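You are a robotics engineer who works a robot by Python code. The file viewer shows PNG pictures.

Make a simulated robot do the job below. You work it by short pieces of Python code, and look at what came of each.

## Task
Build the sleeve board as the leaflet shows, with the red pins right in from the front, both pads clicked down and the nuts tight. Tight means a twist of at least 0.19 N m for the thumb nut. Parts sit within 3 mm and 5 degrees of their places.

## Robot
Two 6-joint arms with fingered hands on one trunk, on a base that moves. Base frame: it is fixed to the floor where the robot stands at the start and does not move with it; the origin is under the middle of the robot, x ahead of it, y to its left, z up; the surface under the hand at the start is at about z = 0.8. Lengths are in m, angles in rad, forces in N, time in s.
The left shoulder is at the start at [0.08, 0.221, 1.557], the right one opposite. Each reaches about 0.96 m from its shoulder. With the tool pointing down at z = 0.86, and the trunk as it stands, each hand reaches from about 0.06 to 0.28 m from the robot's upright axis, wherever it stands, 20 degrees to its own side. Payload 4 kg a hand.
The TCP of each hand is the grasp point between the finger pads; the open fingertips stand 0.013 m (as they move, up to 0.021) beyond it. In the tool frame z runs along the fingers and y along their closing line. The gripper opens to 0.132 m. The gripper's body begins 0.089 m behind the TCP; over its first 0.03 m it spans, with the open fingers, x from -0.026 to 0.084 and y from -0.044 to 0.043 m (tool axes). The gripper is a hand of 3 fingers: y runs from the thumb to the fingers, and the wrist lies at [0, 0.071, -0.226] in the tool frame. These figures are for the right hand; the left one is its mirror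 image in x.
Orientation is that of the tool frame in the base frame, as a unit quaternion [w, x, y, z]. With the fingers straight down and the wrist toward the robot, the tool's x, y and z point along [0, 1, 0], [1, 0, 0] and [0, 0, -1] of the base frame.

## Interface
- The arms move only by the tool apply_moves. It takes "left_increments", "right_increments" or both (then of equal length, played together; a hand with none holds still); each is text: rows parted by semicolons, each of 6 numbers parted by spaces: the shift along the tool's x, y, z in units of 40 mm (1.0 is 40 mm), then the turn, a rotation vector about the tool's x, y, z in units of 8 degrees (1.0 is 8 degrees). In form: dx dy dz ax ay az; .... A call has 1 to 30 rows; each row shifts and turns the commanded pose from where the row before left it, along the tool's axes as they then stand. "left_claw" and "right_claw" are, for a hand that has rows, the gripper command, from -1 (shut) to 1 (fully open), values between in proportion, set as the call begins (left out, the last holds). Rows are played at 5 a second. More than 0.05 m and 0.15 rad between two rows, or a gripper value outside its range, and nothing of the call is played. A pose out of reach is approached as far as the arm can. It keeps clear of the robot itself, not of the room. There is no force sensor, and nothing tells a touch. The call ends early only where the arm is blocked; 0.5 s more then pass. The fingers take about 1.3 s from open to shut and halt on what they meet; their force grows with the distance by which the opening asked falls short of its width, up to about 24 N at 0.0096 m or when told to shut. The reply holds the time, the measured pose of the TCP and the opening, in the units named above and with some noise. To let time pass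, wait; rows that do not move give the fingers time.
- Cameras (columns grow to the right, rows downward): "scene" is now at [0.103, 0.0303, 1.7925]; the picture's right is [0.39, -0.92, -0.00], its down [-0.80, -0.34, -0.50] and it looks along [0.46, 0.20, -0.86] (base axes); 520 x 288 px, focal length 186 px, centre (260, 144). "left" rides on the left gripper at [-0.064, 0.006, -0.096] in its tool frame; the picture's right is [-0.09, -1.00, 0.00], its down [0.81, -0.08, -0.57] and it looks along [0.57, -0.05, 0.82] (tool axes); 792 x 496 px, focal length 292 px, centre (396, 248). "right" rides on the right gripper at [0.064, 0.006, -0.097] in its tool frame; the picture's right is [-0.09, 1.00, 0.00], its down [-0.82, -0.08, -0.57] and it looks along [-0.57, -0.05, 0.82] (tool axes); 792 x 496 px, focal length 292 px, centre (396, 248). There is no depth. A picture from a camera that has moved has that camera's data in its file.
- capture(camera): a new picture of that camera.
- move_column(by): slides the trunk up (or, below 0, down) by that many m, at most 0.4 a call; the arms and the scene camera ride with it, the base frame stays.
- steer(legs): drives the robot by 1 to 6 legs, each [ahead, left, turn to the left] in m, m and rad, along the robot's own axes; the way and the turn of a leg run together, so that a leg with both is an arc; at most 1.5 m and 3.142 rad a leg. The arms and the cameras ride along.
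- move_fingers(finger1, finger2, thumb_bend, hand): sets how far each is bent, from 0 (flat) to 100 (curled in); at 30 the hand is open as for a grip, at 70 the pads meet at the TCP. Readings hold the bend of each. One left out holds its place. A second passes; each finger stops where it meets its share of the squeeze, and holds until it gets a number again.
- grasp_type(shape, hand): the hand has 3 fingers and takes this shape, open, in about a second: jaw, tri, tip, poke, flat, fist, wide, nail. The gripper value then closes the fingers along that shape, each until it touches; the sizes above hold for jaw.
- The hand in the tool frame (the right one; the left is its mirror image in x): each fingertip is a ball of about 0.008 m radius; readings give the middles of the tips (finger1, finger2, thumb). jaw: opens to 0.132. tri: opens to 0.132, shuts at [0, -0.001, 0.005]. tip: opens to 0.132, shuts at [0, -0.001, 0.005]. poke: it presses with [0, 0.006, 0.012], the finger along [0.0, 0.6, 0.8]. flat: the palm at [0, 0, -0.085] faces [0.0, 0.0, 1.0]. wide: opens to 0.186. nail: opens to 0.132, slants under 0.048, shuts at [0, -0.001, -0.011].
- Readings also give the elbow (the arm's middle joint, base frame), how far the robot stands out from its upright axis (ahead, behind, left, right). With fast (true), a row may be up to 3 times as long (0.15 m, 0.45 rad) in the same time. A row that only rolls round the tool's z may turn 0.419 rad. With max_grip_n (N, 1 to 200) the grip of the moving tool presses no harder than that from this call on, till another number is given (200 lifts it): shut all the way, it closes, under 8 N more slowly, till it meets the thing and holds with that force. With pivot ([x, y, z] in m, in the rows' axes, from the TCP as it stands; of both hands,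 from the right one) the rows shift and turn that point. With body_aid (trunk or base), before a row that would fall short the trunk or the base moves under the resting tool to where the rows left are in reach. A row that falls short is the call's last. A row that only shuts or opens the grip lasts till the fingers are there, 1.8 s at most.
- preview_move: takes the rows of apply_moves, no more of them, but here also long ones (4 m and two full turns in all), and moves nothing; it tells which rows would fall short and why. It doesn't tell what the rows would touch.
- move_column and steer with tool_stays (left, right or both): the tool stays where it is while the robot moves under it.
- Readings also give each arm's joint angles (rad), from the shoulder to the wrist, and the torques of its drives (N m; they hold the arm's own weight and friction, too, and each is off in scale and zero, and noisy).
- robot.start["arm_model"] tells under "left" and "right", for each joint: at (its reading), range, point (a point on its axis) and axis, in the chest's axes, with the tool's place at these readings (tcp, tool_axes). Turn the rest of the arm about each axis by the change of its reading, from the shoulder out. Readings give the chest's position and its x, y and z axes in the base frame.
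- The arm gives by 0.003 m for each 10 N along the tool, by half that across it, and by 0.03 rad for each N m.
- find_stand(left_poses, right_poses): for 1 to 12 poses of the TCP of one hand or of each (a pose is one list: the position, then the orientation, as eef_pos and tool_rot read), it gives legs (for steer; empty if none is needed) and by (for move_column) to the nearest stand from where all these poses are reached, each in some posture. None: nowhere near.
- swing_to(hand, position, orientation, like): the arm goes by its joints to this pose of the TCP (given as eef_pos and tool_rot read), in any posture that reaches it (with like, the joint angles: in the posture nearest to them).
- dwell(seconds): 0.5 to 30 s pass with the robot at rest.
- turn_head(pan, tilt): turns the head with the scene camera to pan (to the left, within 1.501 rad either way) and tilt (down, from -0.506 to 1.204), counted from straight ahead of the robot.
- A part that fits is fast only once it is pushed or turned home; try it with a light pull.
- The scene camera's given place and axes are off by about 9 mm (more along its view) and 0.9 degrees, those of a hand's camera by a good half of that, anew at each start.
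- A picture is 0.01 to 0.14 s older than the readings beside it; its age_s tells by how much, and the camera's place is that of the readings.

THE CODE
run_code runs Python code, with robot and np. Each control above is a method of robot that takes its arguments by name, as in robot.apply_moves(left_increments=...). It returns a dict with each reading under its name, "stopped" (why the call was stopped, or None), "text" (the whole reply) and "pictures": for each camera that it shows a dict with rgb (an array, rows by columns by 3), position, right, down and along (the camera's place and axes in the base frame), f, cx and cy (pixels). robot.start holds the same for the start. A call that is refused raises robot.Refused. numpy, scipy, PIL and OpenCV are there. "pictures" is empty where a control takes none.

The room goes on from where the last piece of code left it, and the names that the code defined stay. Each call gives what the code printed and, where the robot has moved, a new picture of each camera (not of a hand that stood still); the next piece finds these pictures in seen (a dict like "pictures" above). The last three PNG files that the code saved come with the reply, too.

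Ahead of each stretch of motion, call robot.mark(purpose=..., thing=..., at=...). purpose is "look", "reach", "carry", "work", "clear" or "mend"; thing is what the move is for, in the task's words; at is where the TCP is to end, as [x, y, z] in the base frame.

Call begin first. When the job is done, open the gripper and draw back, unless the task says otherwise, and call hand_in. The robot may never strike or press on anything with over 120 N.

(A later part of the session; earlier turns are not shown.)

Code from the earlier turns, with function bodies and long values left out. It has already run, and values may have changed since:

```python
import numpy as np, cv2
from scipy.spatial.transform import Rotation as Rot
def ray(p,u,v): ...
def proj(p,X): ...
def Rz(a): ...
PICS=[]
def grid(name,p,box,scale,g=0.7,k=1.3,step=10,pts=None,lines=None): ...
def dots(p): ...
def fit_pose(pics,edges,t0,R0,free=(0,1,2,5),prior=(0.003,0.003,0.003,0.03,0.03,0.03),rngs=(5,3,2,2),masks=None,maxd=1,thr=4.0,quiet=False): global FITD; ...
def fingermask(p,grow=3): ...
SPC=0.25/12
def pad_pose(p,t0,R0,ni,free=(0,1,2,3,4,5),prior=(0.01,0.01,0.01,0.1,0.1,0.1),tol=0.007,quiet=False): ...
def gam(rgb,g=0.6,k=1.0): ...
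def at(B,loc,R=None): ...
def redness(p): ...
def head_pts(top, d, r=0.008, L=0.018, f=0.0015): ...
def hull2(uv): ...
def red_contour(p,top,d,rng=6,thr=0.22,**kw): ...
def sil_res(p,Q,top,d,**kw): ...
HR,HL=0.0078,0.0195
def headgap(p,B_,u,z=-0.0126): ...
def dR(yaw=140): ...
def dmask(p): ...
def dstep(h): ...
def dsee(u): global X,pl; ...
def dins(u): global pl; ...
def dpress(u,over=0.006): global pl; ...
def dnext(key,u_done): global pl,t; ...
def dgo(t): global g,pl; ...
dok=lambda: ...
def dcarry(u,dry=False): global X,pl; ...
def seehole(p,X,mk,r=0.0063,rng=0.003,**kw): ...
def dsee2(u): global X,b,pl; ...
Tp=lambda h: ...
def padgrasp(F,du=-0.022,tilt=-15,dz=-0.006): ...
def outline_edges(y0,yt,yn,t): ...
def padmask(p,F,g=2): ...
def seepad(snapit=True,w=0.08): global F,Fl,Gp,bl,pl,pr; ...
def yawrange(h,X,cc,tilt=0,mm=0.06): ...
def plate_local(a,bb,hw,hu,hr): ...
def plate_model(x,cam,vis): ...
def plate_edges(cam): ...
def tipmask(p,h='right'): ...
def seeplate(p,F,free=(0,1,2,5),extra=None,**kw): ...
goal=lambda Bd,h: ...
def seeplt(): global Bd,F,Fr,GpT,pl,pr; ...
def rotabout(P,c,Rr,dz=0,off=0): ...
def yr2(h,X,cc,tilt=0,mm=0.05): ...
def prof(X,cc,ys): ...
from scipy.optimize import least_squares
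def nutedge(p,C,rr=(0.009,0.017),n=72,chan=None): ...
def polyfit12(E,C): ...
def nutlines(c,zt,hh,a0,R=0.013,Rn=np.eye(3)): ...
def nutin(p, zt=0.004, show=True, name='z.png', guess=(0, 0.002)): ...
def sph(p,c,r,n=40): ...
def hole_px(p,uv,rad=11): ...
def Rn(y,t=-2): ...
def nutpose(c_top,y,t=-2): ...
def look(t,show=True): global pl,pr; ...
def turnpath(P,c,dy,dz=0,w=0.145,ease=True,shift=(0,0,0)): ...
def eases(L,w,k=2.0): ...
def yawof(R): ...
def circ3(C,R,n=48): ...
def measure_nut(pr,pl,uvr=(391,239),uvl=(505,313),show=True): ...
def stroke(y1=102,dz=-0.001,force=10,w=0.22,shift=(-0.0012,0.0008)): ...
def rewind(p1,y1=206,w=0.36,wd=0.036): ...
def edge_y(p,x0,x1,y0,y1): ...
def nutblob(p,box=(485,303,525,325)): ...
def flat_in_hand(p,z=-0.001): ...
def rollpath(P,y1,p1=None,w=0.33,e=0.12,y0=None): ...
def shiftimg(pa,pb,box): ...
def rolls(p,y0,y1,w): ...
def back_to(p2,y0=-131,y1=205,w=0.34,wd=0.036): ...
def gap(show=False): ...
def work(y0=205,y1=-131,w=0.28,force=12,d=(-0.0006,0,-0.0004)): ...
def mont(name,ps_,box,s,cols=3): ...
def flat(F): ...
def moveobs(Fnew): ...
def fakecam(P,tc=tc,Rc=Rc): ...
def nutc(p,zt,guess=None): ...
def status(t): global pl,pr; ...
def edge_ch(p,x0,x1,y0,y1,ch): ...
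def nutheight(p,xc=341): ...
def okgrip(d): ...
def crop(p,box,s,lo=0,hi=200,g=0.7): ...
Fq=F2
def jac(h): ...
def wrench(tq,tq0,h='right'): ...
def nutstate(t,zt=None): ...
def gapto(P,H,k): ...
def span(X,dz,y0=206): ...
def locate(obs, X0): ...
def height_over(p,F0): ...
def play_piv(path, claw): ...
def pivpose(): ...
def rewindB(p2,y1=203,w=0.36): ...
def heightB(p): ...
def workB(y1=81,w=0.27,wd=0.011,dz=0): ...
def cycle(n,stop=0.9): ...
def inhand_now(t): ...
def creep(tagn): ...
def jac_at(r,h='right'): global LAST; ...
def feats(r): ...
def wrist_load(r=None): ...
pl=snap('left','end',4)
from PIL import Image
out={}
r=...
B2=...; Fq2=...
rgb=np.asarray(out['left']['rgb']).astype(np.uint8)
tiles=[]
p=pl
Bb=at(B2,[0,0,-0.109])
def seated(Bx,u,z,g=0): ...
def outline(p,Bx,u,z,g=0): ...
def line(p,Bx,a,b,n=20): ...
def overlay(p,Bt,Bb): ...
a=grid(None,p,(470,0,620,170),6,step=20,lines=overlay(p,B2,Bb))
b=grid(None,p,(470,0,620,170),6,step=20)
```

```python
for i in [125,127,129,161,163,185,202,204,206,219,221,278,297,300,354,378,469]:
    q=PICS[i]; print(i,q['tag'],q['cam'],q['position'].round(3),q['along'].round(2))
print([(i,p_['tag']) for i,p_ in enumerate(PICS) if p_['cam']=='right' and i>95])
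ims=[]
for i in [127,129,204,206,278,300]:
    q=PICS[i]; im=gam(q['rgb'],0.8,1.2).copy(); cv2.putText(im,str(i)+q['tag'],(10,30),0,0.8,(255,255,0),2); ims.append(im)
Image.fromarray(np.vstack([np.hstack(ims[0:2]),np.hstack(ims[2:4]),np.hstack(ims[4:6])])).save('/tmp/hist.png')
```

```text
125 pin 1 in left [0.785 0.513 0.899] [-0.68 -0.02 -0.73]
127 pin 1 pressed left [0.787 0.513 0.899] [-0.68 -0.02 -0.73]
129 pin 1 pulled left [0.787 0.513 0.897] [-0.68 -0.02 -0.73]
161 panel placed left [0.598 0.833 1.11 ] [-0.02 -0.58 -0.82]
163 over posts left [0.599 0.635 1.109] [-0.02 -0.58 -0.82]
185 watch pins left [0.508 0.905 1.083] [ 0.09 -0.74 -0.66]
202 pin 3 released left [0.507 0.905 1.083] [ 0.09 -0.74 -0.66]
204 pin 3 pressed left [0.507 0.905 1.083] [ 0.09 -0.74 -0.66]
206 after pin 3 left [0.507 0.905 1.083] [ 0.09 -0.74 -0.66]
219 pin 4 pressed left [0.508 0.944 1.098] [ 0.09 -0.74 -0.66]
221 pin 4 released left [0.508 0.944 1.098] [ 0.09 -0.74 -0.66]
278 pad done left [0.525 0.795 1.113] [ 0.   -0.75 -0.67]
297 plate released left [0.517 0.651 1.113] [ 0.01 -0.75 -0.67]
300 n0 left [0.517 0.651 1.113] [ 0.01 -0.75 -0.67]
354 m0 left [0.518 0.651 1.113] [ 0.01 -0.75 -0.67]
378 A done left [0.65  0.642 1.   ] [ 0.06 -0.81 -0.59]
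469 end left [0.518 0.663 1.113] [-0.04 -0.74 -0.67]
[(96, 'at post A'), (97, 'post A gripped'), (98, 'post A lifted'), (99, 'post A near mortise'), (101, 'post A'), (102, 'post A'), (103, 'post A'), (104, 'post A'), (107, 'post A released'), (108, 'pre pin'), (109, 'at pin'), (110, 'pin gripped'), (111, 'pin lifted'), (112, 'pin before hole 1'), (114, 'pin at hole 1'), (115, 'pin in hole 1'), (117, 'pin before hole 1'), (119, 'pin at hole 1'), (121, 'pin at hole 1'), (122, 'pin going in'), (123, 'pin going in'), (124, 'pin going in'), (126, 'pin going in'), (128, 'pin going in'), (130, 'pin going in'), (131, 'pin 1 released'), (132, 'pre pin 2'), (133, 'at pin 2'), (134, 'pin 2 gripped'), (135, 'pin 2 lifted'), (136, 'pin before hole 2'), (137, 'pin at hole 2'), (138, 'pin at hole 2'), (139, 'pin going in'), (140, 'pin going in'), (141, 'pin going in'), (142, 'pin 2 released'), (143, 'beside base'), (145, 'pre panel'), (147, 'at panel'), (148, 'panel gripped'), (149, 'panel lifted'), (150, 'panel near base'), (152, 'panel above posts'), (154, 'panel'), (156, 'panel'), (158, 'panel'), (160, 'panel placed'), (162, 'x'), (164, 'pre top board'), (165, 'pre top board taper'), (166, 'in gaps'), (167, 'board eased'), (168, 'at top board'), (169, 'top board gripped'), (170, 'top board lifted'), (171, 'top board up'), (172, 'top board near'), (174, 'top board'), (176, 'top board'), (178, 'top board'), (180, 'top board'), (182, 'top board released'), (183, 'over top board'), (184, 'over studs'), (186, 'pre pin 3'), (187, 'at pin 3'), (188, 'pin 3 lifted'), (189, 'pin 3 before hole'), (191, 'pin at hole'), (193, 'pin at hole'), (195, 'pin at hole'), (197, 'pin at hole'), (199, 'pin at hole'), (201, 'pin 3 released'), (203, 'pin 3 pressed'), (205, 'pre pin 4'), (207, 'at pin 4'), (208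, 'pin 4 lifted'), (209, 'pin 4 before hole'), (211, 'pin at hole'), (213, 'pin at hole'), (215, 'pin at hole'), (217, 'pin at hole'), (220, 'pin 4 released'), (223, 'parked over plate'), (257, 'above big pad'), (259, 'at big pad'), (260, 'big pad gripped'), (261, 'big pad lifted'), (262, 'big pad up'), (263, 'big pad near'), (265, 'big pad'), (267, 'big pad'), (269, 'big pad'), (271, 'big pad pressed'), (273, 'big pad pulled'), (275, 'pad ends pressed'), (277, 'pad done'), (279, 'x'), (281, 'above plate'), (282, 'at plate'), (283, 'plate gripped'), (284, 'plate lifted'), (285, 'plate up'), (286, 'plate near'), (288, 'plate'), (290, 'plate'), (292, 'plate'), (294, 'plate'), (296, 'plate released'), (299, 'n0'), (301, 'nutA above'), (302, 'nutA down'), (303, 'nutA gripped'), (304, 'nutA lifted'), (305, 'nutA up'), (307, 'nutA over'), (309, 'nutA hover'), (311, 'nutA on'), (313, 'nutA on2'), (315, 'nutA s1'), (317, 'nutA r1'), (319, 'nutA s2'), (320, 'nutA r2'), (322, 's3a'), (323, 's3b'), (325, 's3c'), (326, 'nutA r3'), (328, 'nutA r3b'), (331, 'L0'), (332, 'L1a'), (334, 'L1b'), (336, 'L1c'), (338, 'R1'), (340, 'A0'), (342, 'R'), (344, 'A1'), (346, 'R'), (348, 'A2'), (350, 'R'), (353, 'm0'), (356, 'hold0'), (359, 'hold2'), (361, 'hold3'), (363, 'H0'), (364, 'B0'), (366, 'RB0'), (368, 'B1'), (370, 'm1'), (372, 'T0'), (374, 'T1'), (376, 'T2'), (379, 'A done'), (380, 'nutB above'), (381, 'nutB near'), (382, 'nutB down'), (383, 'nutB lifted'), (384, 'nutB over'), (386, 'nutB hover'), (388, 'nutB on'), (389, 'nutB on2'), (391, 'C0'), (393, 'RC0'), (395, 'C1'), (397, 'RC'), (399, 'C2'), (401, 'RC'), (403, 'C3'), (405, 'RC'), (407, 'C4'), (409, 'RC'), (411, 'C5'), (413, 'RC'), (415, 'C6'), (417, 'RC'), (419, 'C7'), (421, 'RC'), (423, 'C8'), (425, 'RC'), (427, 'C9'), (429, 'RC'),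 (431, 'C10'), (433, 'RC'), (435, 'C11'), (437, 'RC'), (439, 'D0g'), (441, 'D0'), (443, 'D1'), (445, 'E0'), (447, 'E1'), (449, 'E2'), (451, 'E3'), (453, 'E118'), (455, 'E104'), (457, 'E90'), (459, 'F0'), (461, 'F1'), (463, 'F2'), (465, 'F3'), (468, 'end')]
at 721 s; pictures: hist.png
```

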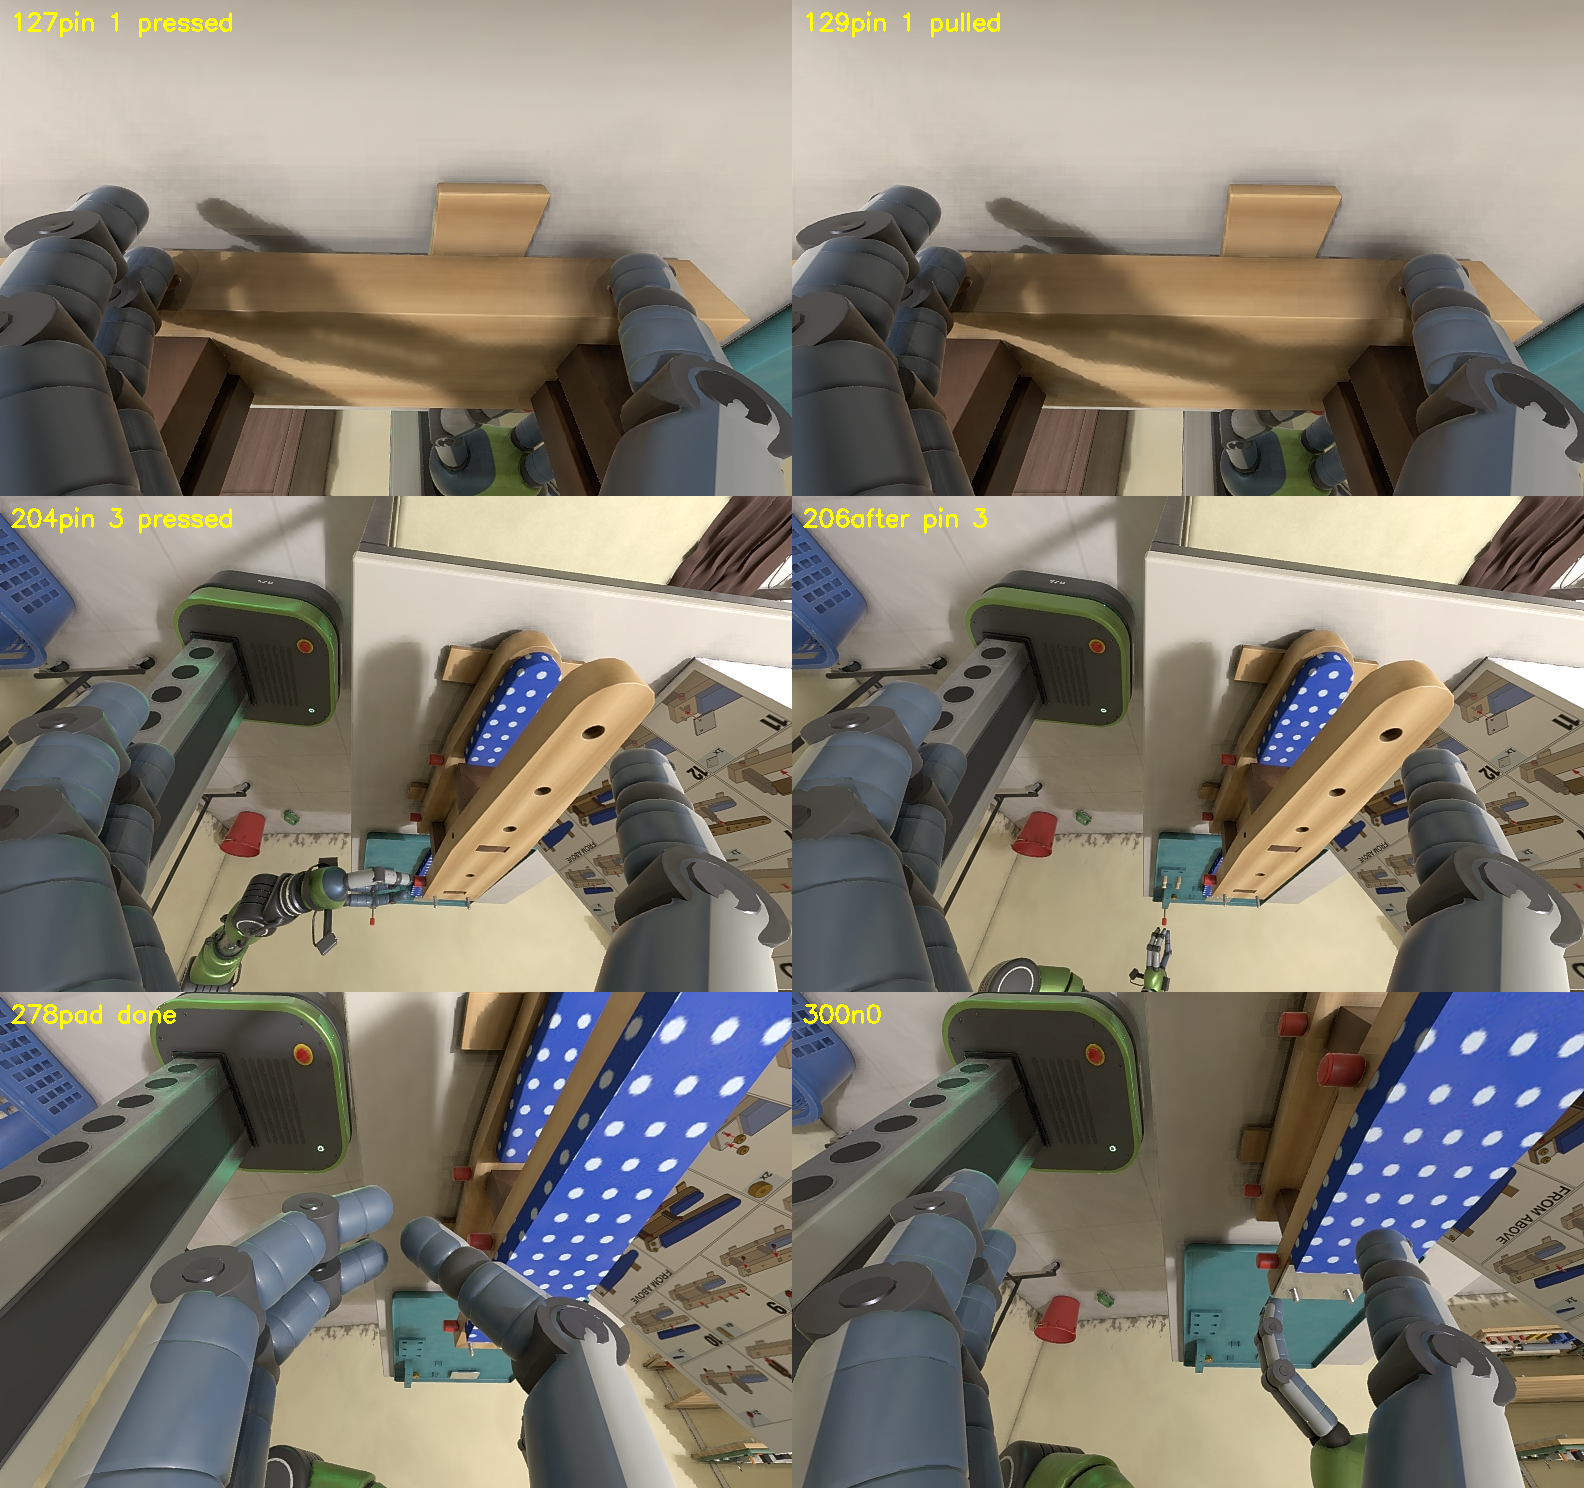

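```python
res_={}
tiles=[]
for i in [300,354,469]:
    q=PICS[i]
    best=None
    for dy in (-0.02,-0.01,0,0.01,0.02):
      for dx in (-0.01,0,0.01):
        for yaw in (0,0.03,0.06):
            try:
                F=pad_pose(q,Fq2[0]+[dx,dy,0],Rz(yaw),8,quiet=True)
            except Exception as e: continue
            d=dots(q);o=F[1].T@(q['position']-F[0]);n=0
            for u,v,a_ in d:
                dd=F[1].T@ray(q,u,v)[1];X=o-dd*o[2]/dd[2];ij=(X[:2]/SPC).round()
                n+=np.linalg.norm(X[:2]-ij*SPC)<0.001 and abs(ij[0])<=2
            sc=n-20*np.linalg.norm(F[0]-Fq2[0])
            if best is None or sc>best[0]: best=(sc,F)
    F=best[1];print(i,best[0],F[0],np.degrees(Rot.from_matrix(F[1]).as_rotvec()))
    Bt=at(flat(F),[-0.0007,-0.215,-0.02]);Bb_=at(Bt,[0,0,-0.109]);res_[i]=(Bt,Bb_)
    c=proj(q,seated(Bb_,0,-0.012));box=(c[0]-15,c[1]-20,c[0]+65,c[1]+115)
    tiles.append(np.vstack([grid(None,q,np.round(box),7,step=20)]))
h=min(t.shape[0] for t in tiles)
Image.fromarray(np.hstack([t[:h] for t in tiles])).save('/tmp/cmp.png')
```

```text
300 26.80979936933006 [0.6549 0.6604 0.9698] [0.0186 0.0296 0.2906]
354 23.818055276910734 [0.6529 0.6423 0.9704] [ 0.1093  0.1034 -0.8495]
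469 26.999994580882483 [0.6518 0.6514 0.9701] [-0.0003  0.0571  3.9053]
at 721 s; pictures: cmp.png
```

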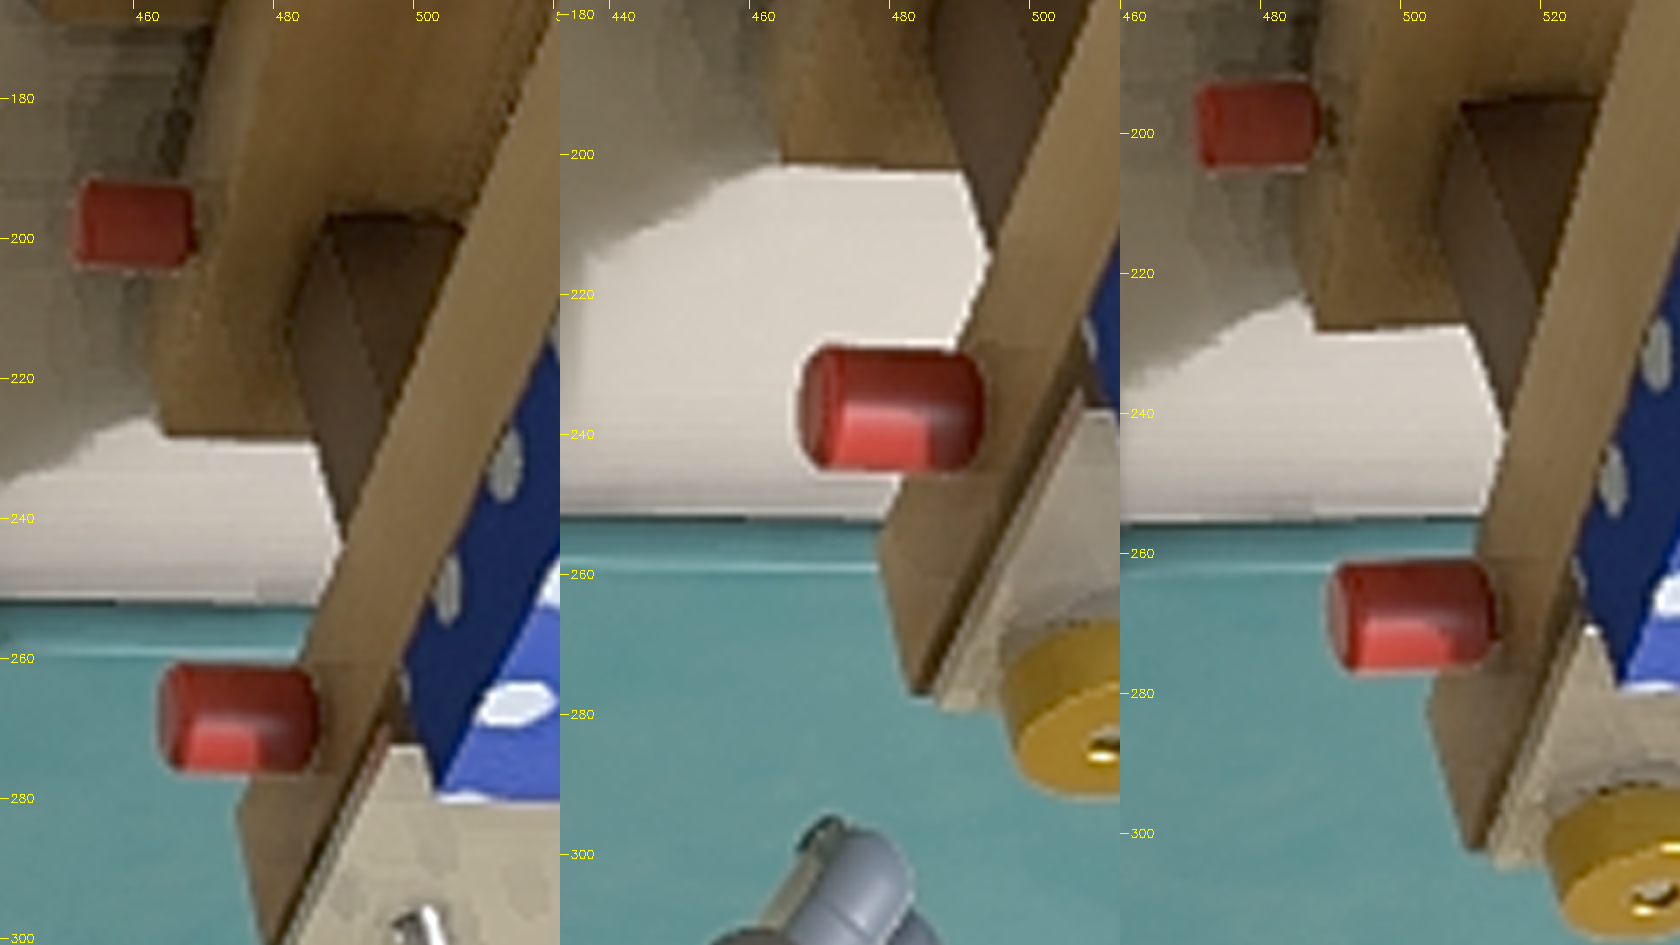

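```python
def segs(a,b,n):
    a=np.array(a,float);b=np.array(b,float);t=(b-a)/np.linalg.norm(b-a)
    return [(a+(b-a)*s,t) for s in np.linspace(0.04,0.96,n)]
def e_base(c):
    return segs([-0.045,-0.04,0],[-0.045,0.2,0],90)+segs([-0.045,-0.04,0],[-0.02,-0.04,0],20)+segs([-0.045,-0.04,0],[-0.045,-0.04,-0.03],14)+segs([-0.045,0.075,-0.03],[-0.045,0.2,-0.03],30)
def e_top(c):
    return segs([-0.045,-0.04,0],[-0.045,0.16,0],80)+segs([-0.045,-0.04,-0.025],[-0.045,0.16,-0.025],80)+segs([-0.045,-0.04,0],[-0.045,-0.04,-0.025],20)
def headfit(p,Bx,u,z,free_u=True):
    top=seated(Bx,u,z);d=Bx[1][:,0];x=np.zeros(2)
    for it in range(3):
        Q=red_contour(p,top+Bx[1]@[x[0],x[1],0],d,r=HR,L=HL,thr=0.3)
        s=least_squares(lambda y:sil_res(p,Q,top+Bx[1]@[y[0],y[1],0],d,r=HR,L=HL),x,loss='cauchy',f_scale=0.5,x_scale=0.001);x=s.x
    return (x*1e3).round(1),len(Q),np.median(np.abs(s.fun)).round(2)
FT={}
ims=[]
for i in [300,469]:
    q=PICS[i];Bt,Bb_=res_[i]
    mk=cv2.dilate((redness(q)>0.3).astype(np.uint8),np.ones((7,7),np.uint8))>0
    b=fit_pose([q],e_base,*Bb_,free=(0,1,5),prior=(0.004,0.004,0.0005,1,1,0.02),masks=[mk],thr=1.5,rngs=(3,2,2))
    t=fit_pose([q],e_top,*Bt,free=(0,1,5),prior=(0.004,0.004,0.0005,1,1,0.02),masks=[mk],thr=1.5,rngs=(3,2,2))
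    FT[i]=(t,b)
    for nm,Bx,z in (('top',t,-0.0126),('base',b,-0.012)):
        for u in (0,0.17):
            print(i,nm,u,headfit(q,Bx,u,z))
    c=proj(q,seated(b,0,-0.012));box=np.round((c[0]-15,c[1]-20,c[0]+65,c[1]+115))
    ims.append(grid(None,q,box,8,step=20,lines=overlay(q,t,b)))
Image.fromarray(np.hstack(ims)).save('/tmp/cmp2.png')
```

```text
fit d mm [-0.27 -6.45  0.  ] deg [0.   0.   0.09] n 104 inl 86 med 0.2 sd [0.36 0.67 3.12]
fit d mm [-0.4   2.42  0.  ] deg [ 0.    0.   -0.36] n 130 inl 107 med 0.32 sd [0.22 1.49 2.55]
300 top 0 (array([0., 0.]), 0, np.float64(nan))
300 top 0.17 (array([0., 0.]), 0, np.float64(nan))
300 base 0 (array([-3.7,  3.5]), 0, np.float64(nan))
300 base 0.17 (array([0., 0.]), 0, np.float64(nan))
fit d mm [-1.48  2.54  0.  ] deg [ 0.    0.   -0.69] n 127 inl 106 med 0.14 sd [0.27 0.4  2.14]
fit d mm [-0.25  1.87  0.  ] deg [ 0.    0.   -0.17] n 152 inl 125 med 0.28 sd [0.32 1.22 2.49]
469 top 0 (array([-2.9,  1.7]), 32, np.float64(0.39))
469 top 0.17 (array([-1.7, -0.7]), 73, np.float64(0.51))
469 base 0 (array([-3.1, -0. ]), 29, np.float64(0.43))
469 base 0.17 (array([-0.1, -1.6]), 49, np.float64(0.55))
at 721 s; pictures: cmp2.png
```

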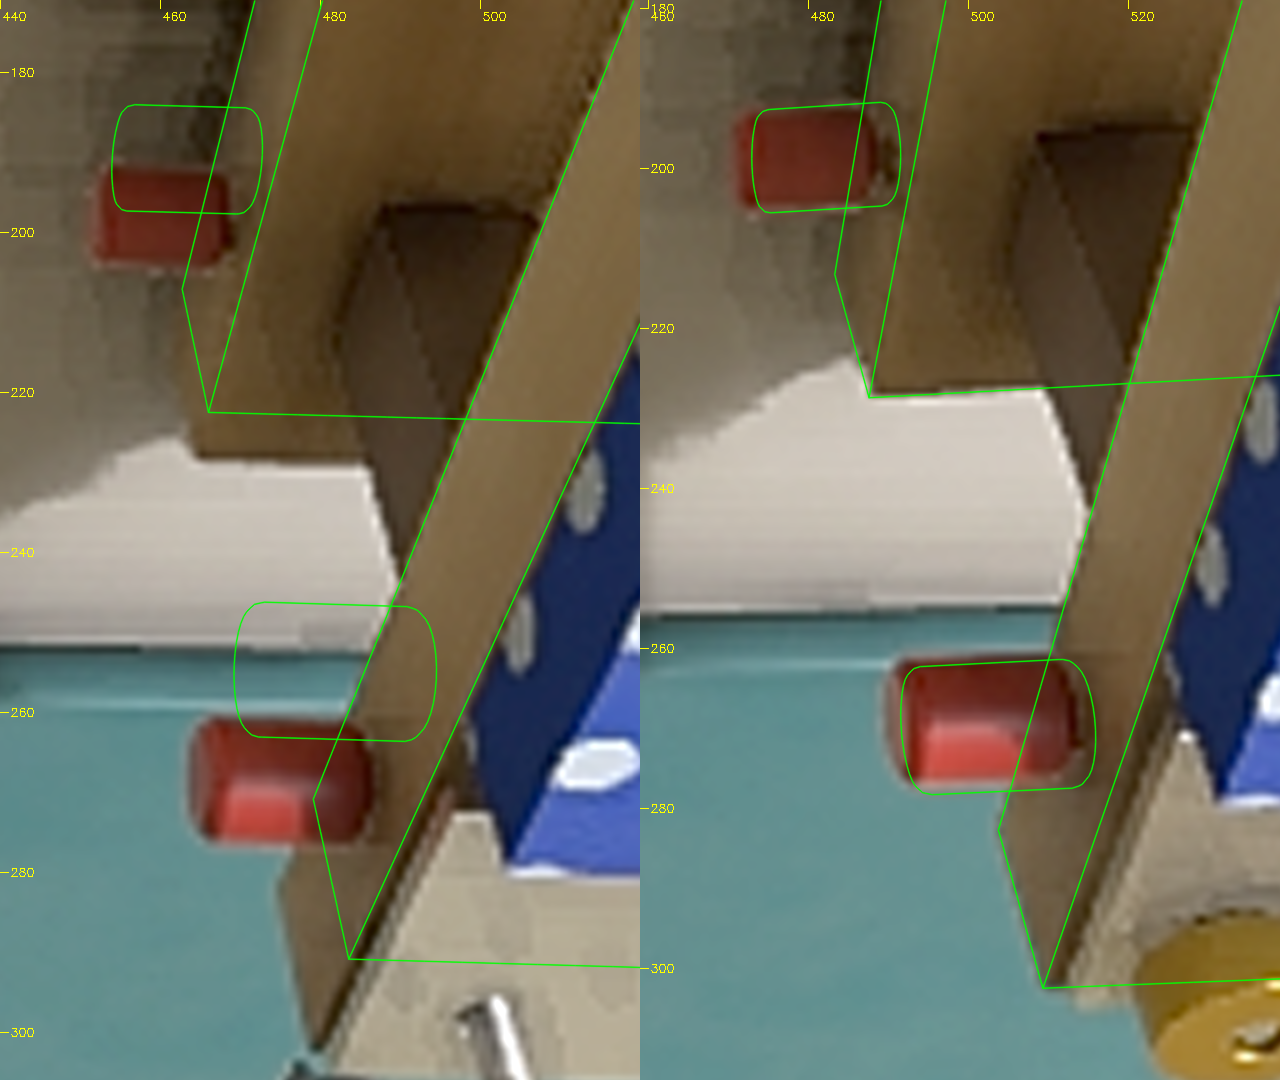

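```python
print(SPC)
def fitboth(q,Bt,quiet=True):
    Bb_=at(Bt,[0,0,-0.109])
    mk=(cv2.dilate((redness(q)>0.3).astype(np.uint8),np.ones((7,7),np.uint8))>0)|fingermask(q)
    b=fit_pose([q],e_base,*Bb_,free=(0,1,5),prior=(0.004,0.004,0.0005,1,1,0.02),masks=[mk],thr=1.5,rngs=(3,2,2),quiet=quiet)
    t=fit_pose([q],e_top,*Bt,free=(0,1,5),prior=(0.004,0.004,0.0005,1,1,0.02),masks=[mk],thr=1.5,rngs=(3,2,2),quiet=quiet)
    return t,b
ims=[]
for i,sh in [(300,-SPC+0.002),(354,SPC+0.002),(469,0.002)]:
    q=PICS[i];Bt=at(res_[i][0],[0,sh,0])
    t,b=fitboth(q,Bt,False);FT[i]=(t,b)
    print(i,'top',t[0],'base',b[0])
    for nm,Bx,z in (('top',t,-0.0126),('base',b,-0.012)):
        for u in (0,0.17):
            print(i,nm,u,headfit(q,Bx,u,z))
    c=proj(q,seated(b,0,-0.012));box=np.round((c[0]-15,c[1]-20,c[0]+65,c[1]+115))
    ims.append(grid(None,q,box,7,step=20,lines=overlay(q,t,b)))
Image.fromarray(np.hstack(ims)).save('/tmp/cmp2.png')
```

```text
0.020833333333333332
fit d mm [-0.47  1.29  0.  ] deg [0.   0.   0.01] n 124 inl 107 med 0.14 sd [0.28 0.4  2.3 ]
fit d mm [-0.48  0.44  0.  ] deg [ 0.    0.   -0.31] n 130 inl 112 med 0.24 sd [0.28 1.16 2.66]
300 top [0.6549 0.427  0.9498] base [0.6549 0.4278 0.8408]
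300 top 0 (array([-2.4, -0. ]), 28, np.float64(0.46))
300 top 0.17 (array([-1. , -0.6]), 71, np.float64(0.6))
300 base 0 (array([-2.5, -0.5]), 29, np.float64(0.76))
300 base 0.17 (array([ 0.1, -3.2]), 49, np.float64(0.69))
fit d mm [-2.38  9.16  0.  ] deg [ 0.    0.   -0.63] n 102 inl 81 med 0.23 sd [0.35 0.99 3.08]
fit d mm [-0.3   0.01  0.  ] deg [ 0.    0.   -0.26] n 122 inl 101 med 0.3 sd [0.21 4.   2.09]
354 top [0.649  0.4502 0.9504] base [0.647  0.4594 0.8414]
354 top 0 (array([0., 0.]), 0, np.float64(nan))
354 top 0.17 (array([0., 0.]), 0, np.float64(nan))
354 base 0 (array([0., 0.]), 0, np.float64(nan))
354 base 0.17 (array([0., 0.]), 0, np.float64(nan))
fit d mm [-1.33  0.54  0.  ] deg [ 0.    0.   -0.68] n 127 inl 107 med 0.14 sd [0.27 0.4  2.13]
fit d mm [-0.13 -0.07  0.  ] deg [ 0.    0.   -0.17] n 149 inl 124 med 0.29 sd [0.31 1.17 2.43]
469 top [0.6655 0.4387 0.9501] base [0.6643 0.4393 0.8411]
469 top 0 (array([-2.9,  1.7]), 32, np.float64(0.39))
469 top 0.17 (array([-1.7, -0.7]), 73, np.float64(0.51))
469 base 0 (array([-3.1, -0. ]), 29, np.float64(0.43))
469 base 0.17 (array([-0.1, -1.6]), 49, np.float64(0.55))
at 721 s; pictures: cmp2.png
```

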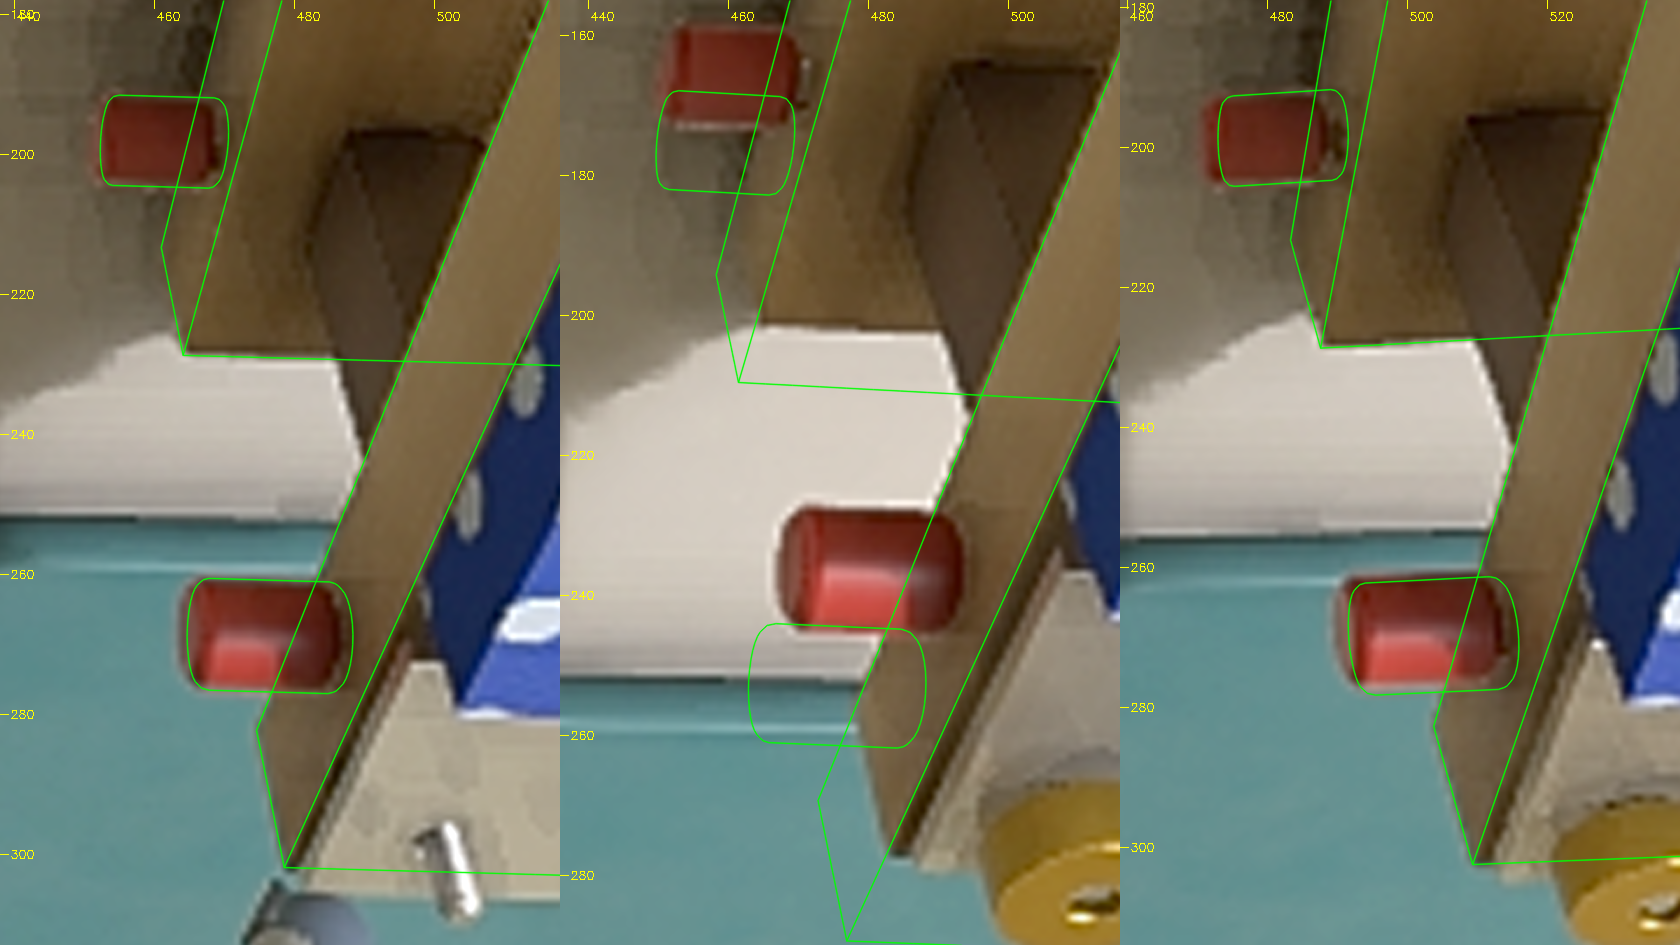

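```python
t469,b469=FT[469]
for i,q in enumerate(PICS):
    if q['cam']=='right' and i>=285:
        l=t469[1].T@(q['position']-t469[0]);uv=proj(q,seated(b469,0,-0.012));uv2=proj(q,seated(t469,0,-0.0126))
        if l[0]<-0.04: print(i,q['tag'],l.round(3),uv.round(),uv2.round())
```

```text
285 plate up [-0.044 -0.441  0.153] [444. 368.] [456. 443.]
315 nutA s1 [-0.102 -0.039  0.121] [435. 104.] [466. 148.]
319 nutA s2 [-0.104 -0.037  0.119] [442. 108.] [471. 156.]
323 s3b [-0.069 -0.091  0.116] [442. 163.] [466. 233.]
325 s3c [-0.104 -0.037  0.117] [442. 107.] [471. 155.]
332 L1a [-0.104 -0.029  0.118] [440. 101.] [467. 145.]
380 nutB above [-0.162 -0.6    0.018] [ 7087. -2129.] [-2378.   932.]
381 nutB near [-0.164 -0.599 -0.018] [-93342.  29954.] [-1524.   647.]
382 nutB down [-0.167 -0.598 -0.032] [-14217.   4598.] [-1332.   575.]
383 nutB lifted [-0.155 -0.591  0.009] [10202. -3257.] [-1994.   837.]
468 end [-0.175 -0.188  0.188] [390. 247.] [387. 309.]
at 721 s; pictures: none, as the robot has not moved
```

```python
def redcrop(q,c,h=45,s=5,g=0.6,k=1.3):
    c=np.round(c);im=grid(None,q,(c[0]-h,c[1]-h,c[0]+h,c[1]+h),s,step=0,g=g,k=k).copy()
    cv2.putText(im,q['tag'],(5,20),0,0.7,(255,255,0),2);return im
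T=[]
for i,c in [(315,(445,125)),(319,(450,130)),(323,(450,195)),(325,(450,130)),(332,(450,125)),(468,(387,280))]:
    T.append(redcrop(PICS[i],c,h=60,s=4.5))
Image.fromarray(np.vstack([np.hstack(T[:3]),np.hstack(T[3:])])).save('/tmp/r1.png')
L=[]
for i,q in enumerate(PICS):
    if q['cam']=='left' and i>=297:
        l=t469[1].T@(q['position']-t469[0])
        if l[0]<-0.04: L.append(i)
print(L)
T=[]
for i in L:
    q=PICS[i];T.append(redcrop(q,(470,190),h=45,s=3))
while len(T)%6: T.append(np.zeros_like(T[0]))
Image.fromarray(np.vstack([np.hstack(T[k:k+6]) for k in range(0,len(T),6)])).save('/tmp/r2.png')
```

```text
[297, 300, 306, 308, 310, 312, 314, 316, 318, 321, 324, 327, 329, 330, 333, 335, 337, 339, 341, 343, 345, 347, 349, 351, 354, 469]
at 721 s; pictures: r1.png, r2.png
```

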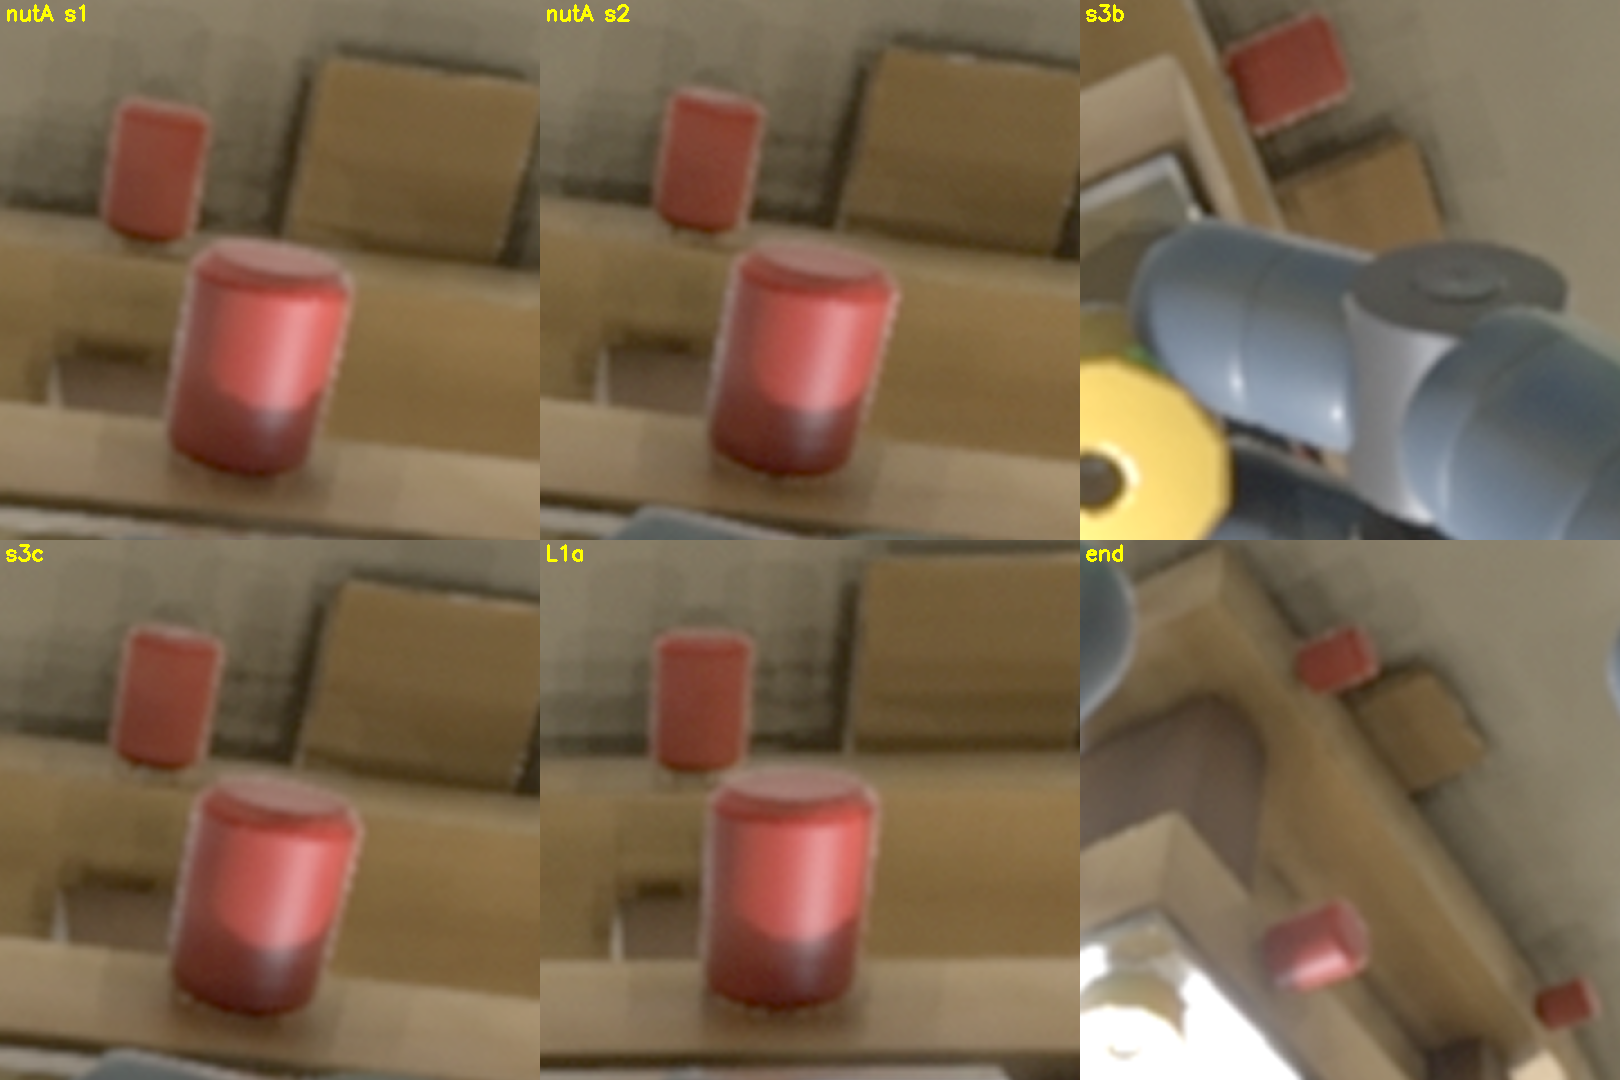

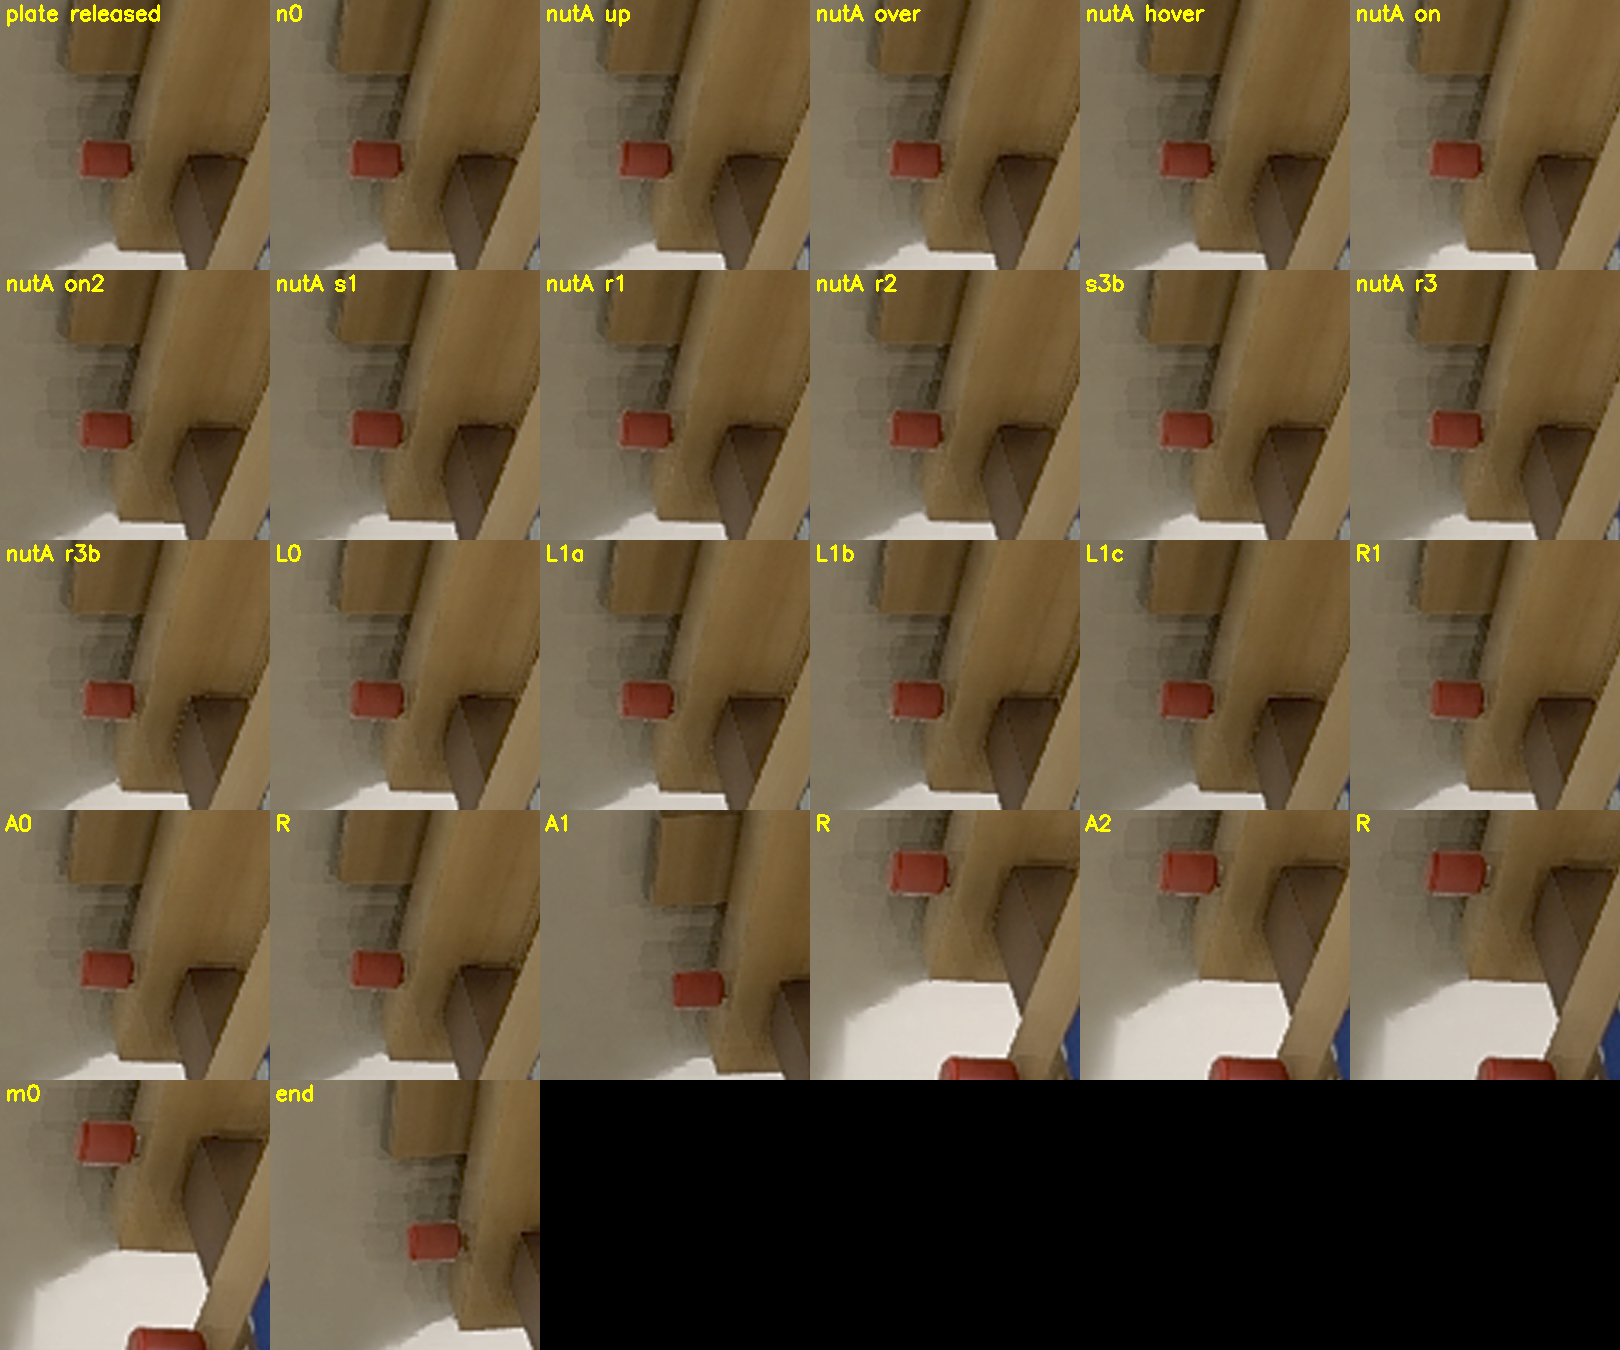

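```python
for i in [119,121,122,123,124,126,128,130,131,137,138,139,140,141,142,189,191,193,195,197,199,201,203,209,211,213,215,217,220]:
    q=PICS[i];tt,RR=q['tool'];print(i,q['tag'],tt.round(4),'z',RR[:,2].round(2),'y',RR[:,1].round(2),{k:(np.round(v,3) if isinstance(v,(float,int)) else '') for k,v in q.items() if k not in('rgb','_sm','tool','position','right','down','along','f','cx','cy','tag','cam')})
T=[]
for i in [124,126,128,130,131,142,199,201,203]:
    q=PICS[i];rd=redness(q)>0.35;ys,xs=np.nonzero(rd[150:420,250:550]);c=(np.median(xs)+250,np.median(ys)+150)
    T.append(redcrop(q,c,h=110,s=2.4,g=0.7))
Image.fromarray(np.vstack([np.hstack(T[k:k+3]) for k in range(0,9,3)])).save('/tmp/r3.png')
```

```text
119 pin at hole 1 [0.5223 0.4262 0.8276] z [ 0.99 -0.   -0.12] y [-0. -1. -0.] {'age_s': np.float64(0.021), 'tcp': '', 'id': np.int64(119), 'gpos': '', 'gR': ''}
121 pin at hole 1 [0.5226 0.4254 0.8307] z [ 0.99 -0.   -0.12] y [-0. -1. -0.] {'age_s': np.float64(0.042), 'tcp': '', 'id': np.int64(121), 'gpos': '', 'gR': ''}
122 pin going in [0.5302 0.4247 0.8312] z [ 0.99 -0.   -0.12] y [-0. -1. -0.] {'age_s': np.float64(0.031), 'tcp': '', 'id': np.int64(122), 'gpos': '', 'gR': ''}
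123 pin going in [0.559  0.4253 0.8291] z [ 0.99 -0.   -0.12] y [-0. -1.  0.] {'age_s': np.float64(0.023), 'tcp': '', 'id': np.int64(123), 'gpos': '', 'gR': ''}
124 pin going in [0.5938 0.4276 0.8285] z [ 0.99 -0.   -0.12] y [-0. -1.  0.] {'age_s': np.float64(0.016), 'tcp': '', 'id': np.int64(124), 'gpos': '', 'gR': ''}
126 pin going in [0.5985 0.4272 0.8282] z [ 0.99 -0.   -0.12] y [-0. -1.  0.] {'age_s': np.float64(0.037), 'tcp': '', 'id': np.int64(126), 'gpos': '', 'gR': ''}
128 pin going in [0.5944 0.4275 0.8287] z [ 0.99 -0.   -0.12] y [-0. -1. -0.] {'age_s': np.float64(0.045), 'tcp': '', 'id': np.int64(128), 'gpos': '', 'gR': ''}
130 pin going in [0.6017 0.4281 0.8291] z [ 0.99 -0.   -0.12] y [-0. -1.  0.] {'age_s': np.float64(0.035), 'tcp': '', 'id': np.int64(130), 'gpos': '', 'gR': ''}
131 pin 1 released [0.5676 0.4244 0.84  ] z [ 0.99 -0.   -0.12] y [-0. -1. -0.] {'age_s': np.float64(0.018), 'tcp': '', 'id': np.int64(131), 'gpos': '', 'gR': ''}
137 pin at hole 2 [0.5224 0.5957 0.8299] z [ 1.    0.03 -0.08] y [ 0.03 -1.    0.  ] {'age_s': np.float64(0.028), 'tcp': '', 'id': np.int64(137), 'gpos': '', 'gR': ''}
138 pin at hole 2 [0.5225 0.5941 0.8322] z [ 1.    0.03 -0.08] y [ 0.03 -1.    0.  ] {'age_s': np.float64(0.031), 'tcp': '', 'id': np.int64(138), 'gpos': '', 'gR': ''}
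139 pin going in [0.5318 0.5937 0.8326] z [ 1.    0.03 -0.08] y [ 0.03 -1.   -0.  ] {'age_s': np.float64(0.035), 'tcp': '', 'id': np.int64(139), 'gpos': '', 'gR': ''}
140 pin going in [0.5604 0.5954 0.8293] z [ 1.    0.03 -0.08] y [ 0.03 -1.    0.  ] {'age_s': np.float64(0.028), 'tcp': '', 'id': np.int64(140), 'gpos': '', 'gR': ''}
141 pin going in [0.5953 0.5973 0.8283] z [ 1.    0.03 -0.08] y [ 0.03 -1.    0.  ] {'age_s': np.float64(0.021), 'tcp': '', 'id': np.int64(141), 'gpos': '', 'gR': ''}
142 pin 2 released [0.5613 0.5891 0.84  ] z [ 1.    0.03 -0.08] y [ 0.03 -1.    0.  ] {'age_s': np.float64(0.028), 'tcp': '', 'id': np.int64(142), 'gpos': '', 'gR': ''}
189 pin 3 before hole [0.5174 0.4251 0.9389] z [ 1.    0.01 -0.08] y [ 0.01 -1.   -0.  ] {'age_s': np.float64(0.026), 'tcp': '', 'id': np.int64(189), 'gpos': '', 'gR': ''}
191 pin at hole [0.5253 0.4273 0.9383] z [ 0.99 -0.03 -0.15] y [-0.03 -1.    0.  ] {'age_s': np.float64(0.049), 'tcp': '', 'id': np.int64(191), 'gpos': '', 'gR': ''}
193 pin at hole [0.5267 0.4282 0.9397] z [ 0.99 -0.02 -0.12] y [-0.02 -1.    0.  ] {'age_s': np.float64(0.037), 'tcp': '', 'id': np.int64(193), 'gpos': '', 'gR': ''}
195 pin at hole [0.5357 0.4295 0.9388] z [ 0.99 -0.02 -0.12] y [-0.02 -1.    0.  ] {'age_s': np.float64(0.026), 'tcp': '', 'id': np.int64(195), 'gpos': '', 'gR': ''}
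197 pin at hole [0.564  0.4261 0.938 ] z [ 0.99 -0.02 -0.12] y [-0.02 -1.    0.  ] {'age_s': np.float64(0.02), 'tcp': '', 'id': np.int64(197), 'gpos': '', 'gR': ''}
199 pin at hole [0.5996 0.4272 0.9395] z [ 0.99 -0.02 -0.12] y [-0.02 -1.   -0.  ] {'age_s': np.float64(0.029), 'tcp': '', 'id': np.int64(199), 'gpos': '', 'gR': ''}
201 pin 3 released [0.5768 0.4269 0.939 ] z [ 0.99 -0.02 -0.12] y [-0.02 -1.    0.  ] {'age_s': np.float64(0.024), 'tcp': '', 'id': np.int64(201), 'gpos': '', 'gR': ''}
203 pin 3 pressed [0.5797 0.4008 0.9378] z [ 0.99 -0.02 -0.11] y [-0.02 -1.    0.  ] {'age_s': np.float64(0.016), 'tcp': '', 'id': np.int64(203), 'gpos': '', 'gR': ''}
209 pin 4 before hole [0.5182 0.5943 0.9368] z [ 0.99 -0.03 -0.11] y [-0.03 -1.   -0.  ] {'age_s': np.float64(0.038), 'tcp': '', 'id': np.int64(209), 'gpos': '', 'gR': ''}
211 pin at hole [0.5237 0.5985 0.9354] z [ 0.99 -0.03 -0.11] y [-0.03 -1.   -0.01] {'age_s': np.float64(0.026), 'tcp': '', 'id': np.int64(211), 'gpos': '', 'gR': ''}
213 pin at hole [0.5351 0.5978 0.9361] z [ 0.99 -0.03 -0.11] y [-0.03 -1.   -0.  ] {'age_s': np.float64(0.034), 'tcp': '', 'id': np.int64(213), 'gpos': '', 'gR': ''}
215 pin at hole [0.5597 0.5967 0.9384] z [ 0.99 -0.03 -0.11] y [-0.03 -1.   -0.  ] {'age_s': np.float64(0.024), 'tcp': '', 'id': np.int64(215), 'gpos': '', 'gR': ''}
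217 pin at hole [0.5951 0.5977 0.9385] z [ 0.99 -0.03 -0.11] y [-0.03 -1.   -0.01] {'age_s': np.float64(0.017), 'tcp': '', 'id': np.int64(217), 'gpos': '', 'gR': ''}
220 pin 4 released [0.5422 0.5975 0.9371] z [ 0.99 -0.03 -0.11] y [-0.03 -1.   -0.  ] {'age_s': np.float64(0.03), 'tcp': '', 'id': np.int64(220), 'gpos': '', 'gR': ''}
at 721 s; pictures: r3.png
```

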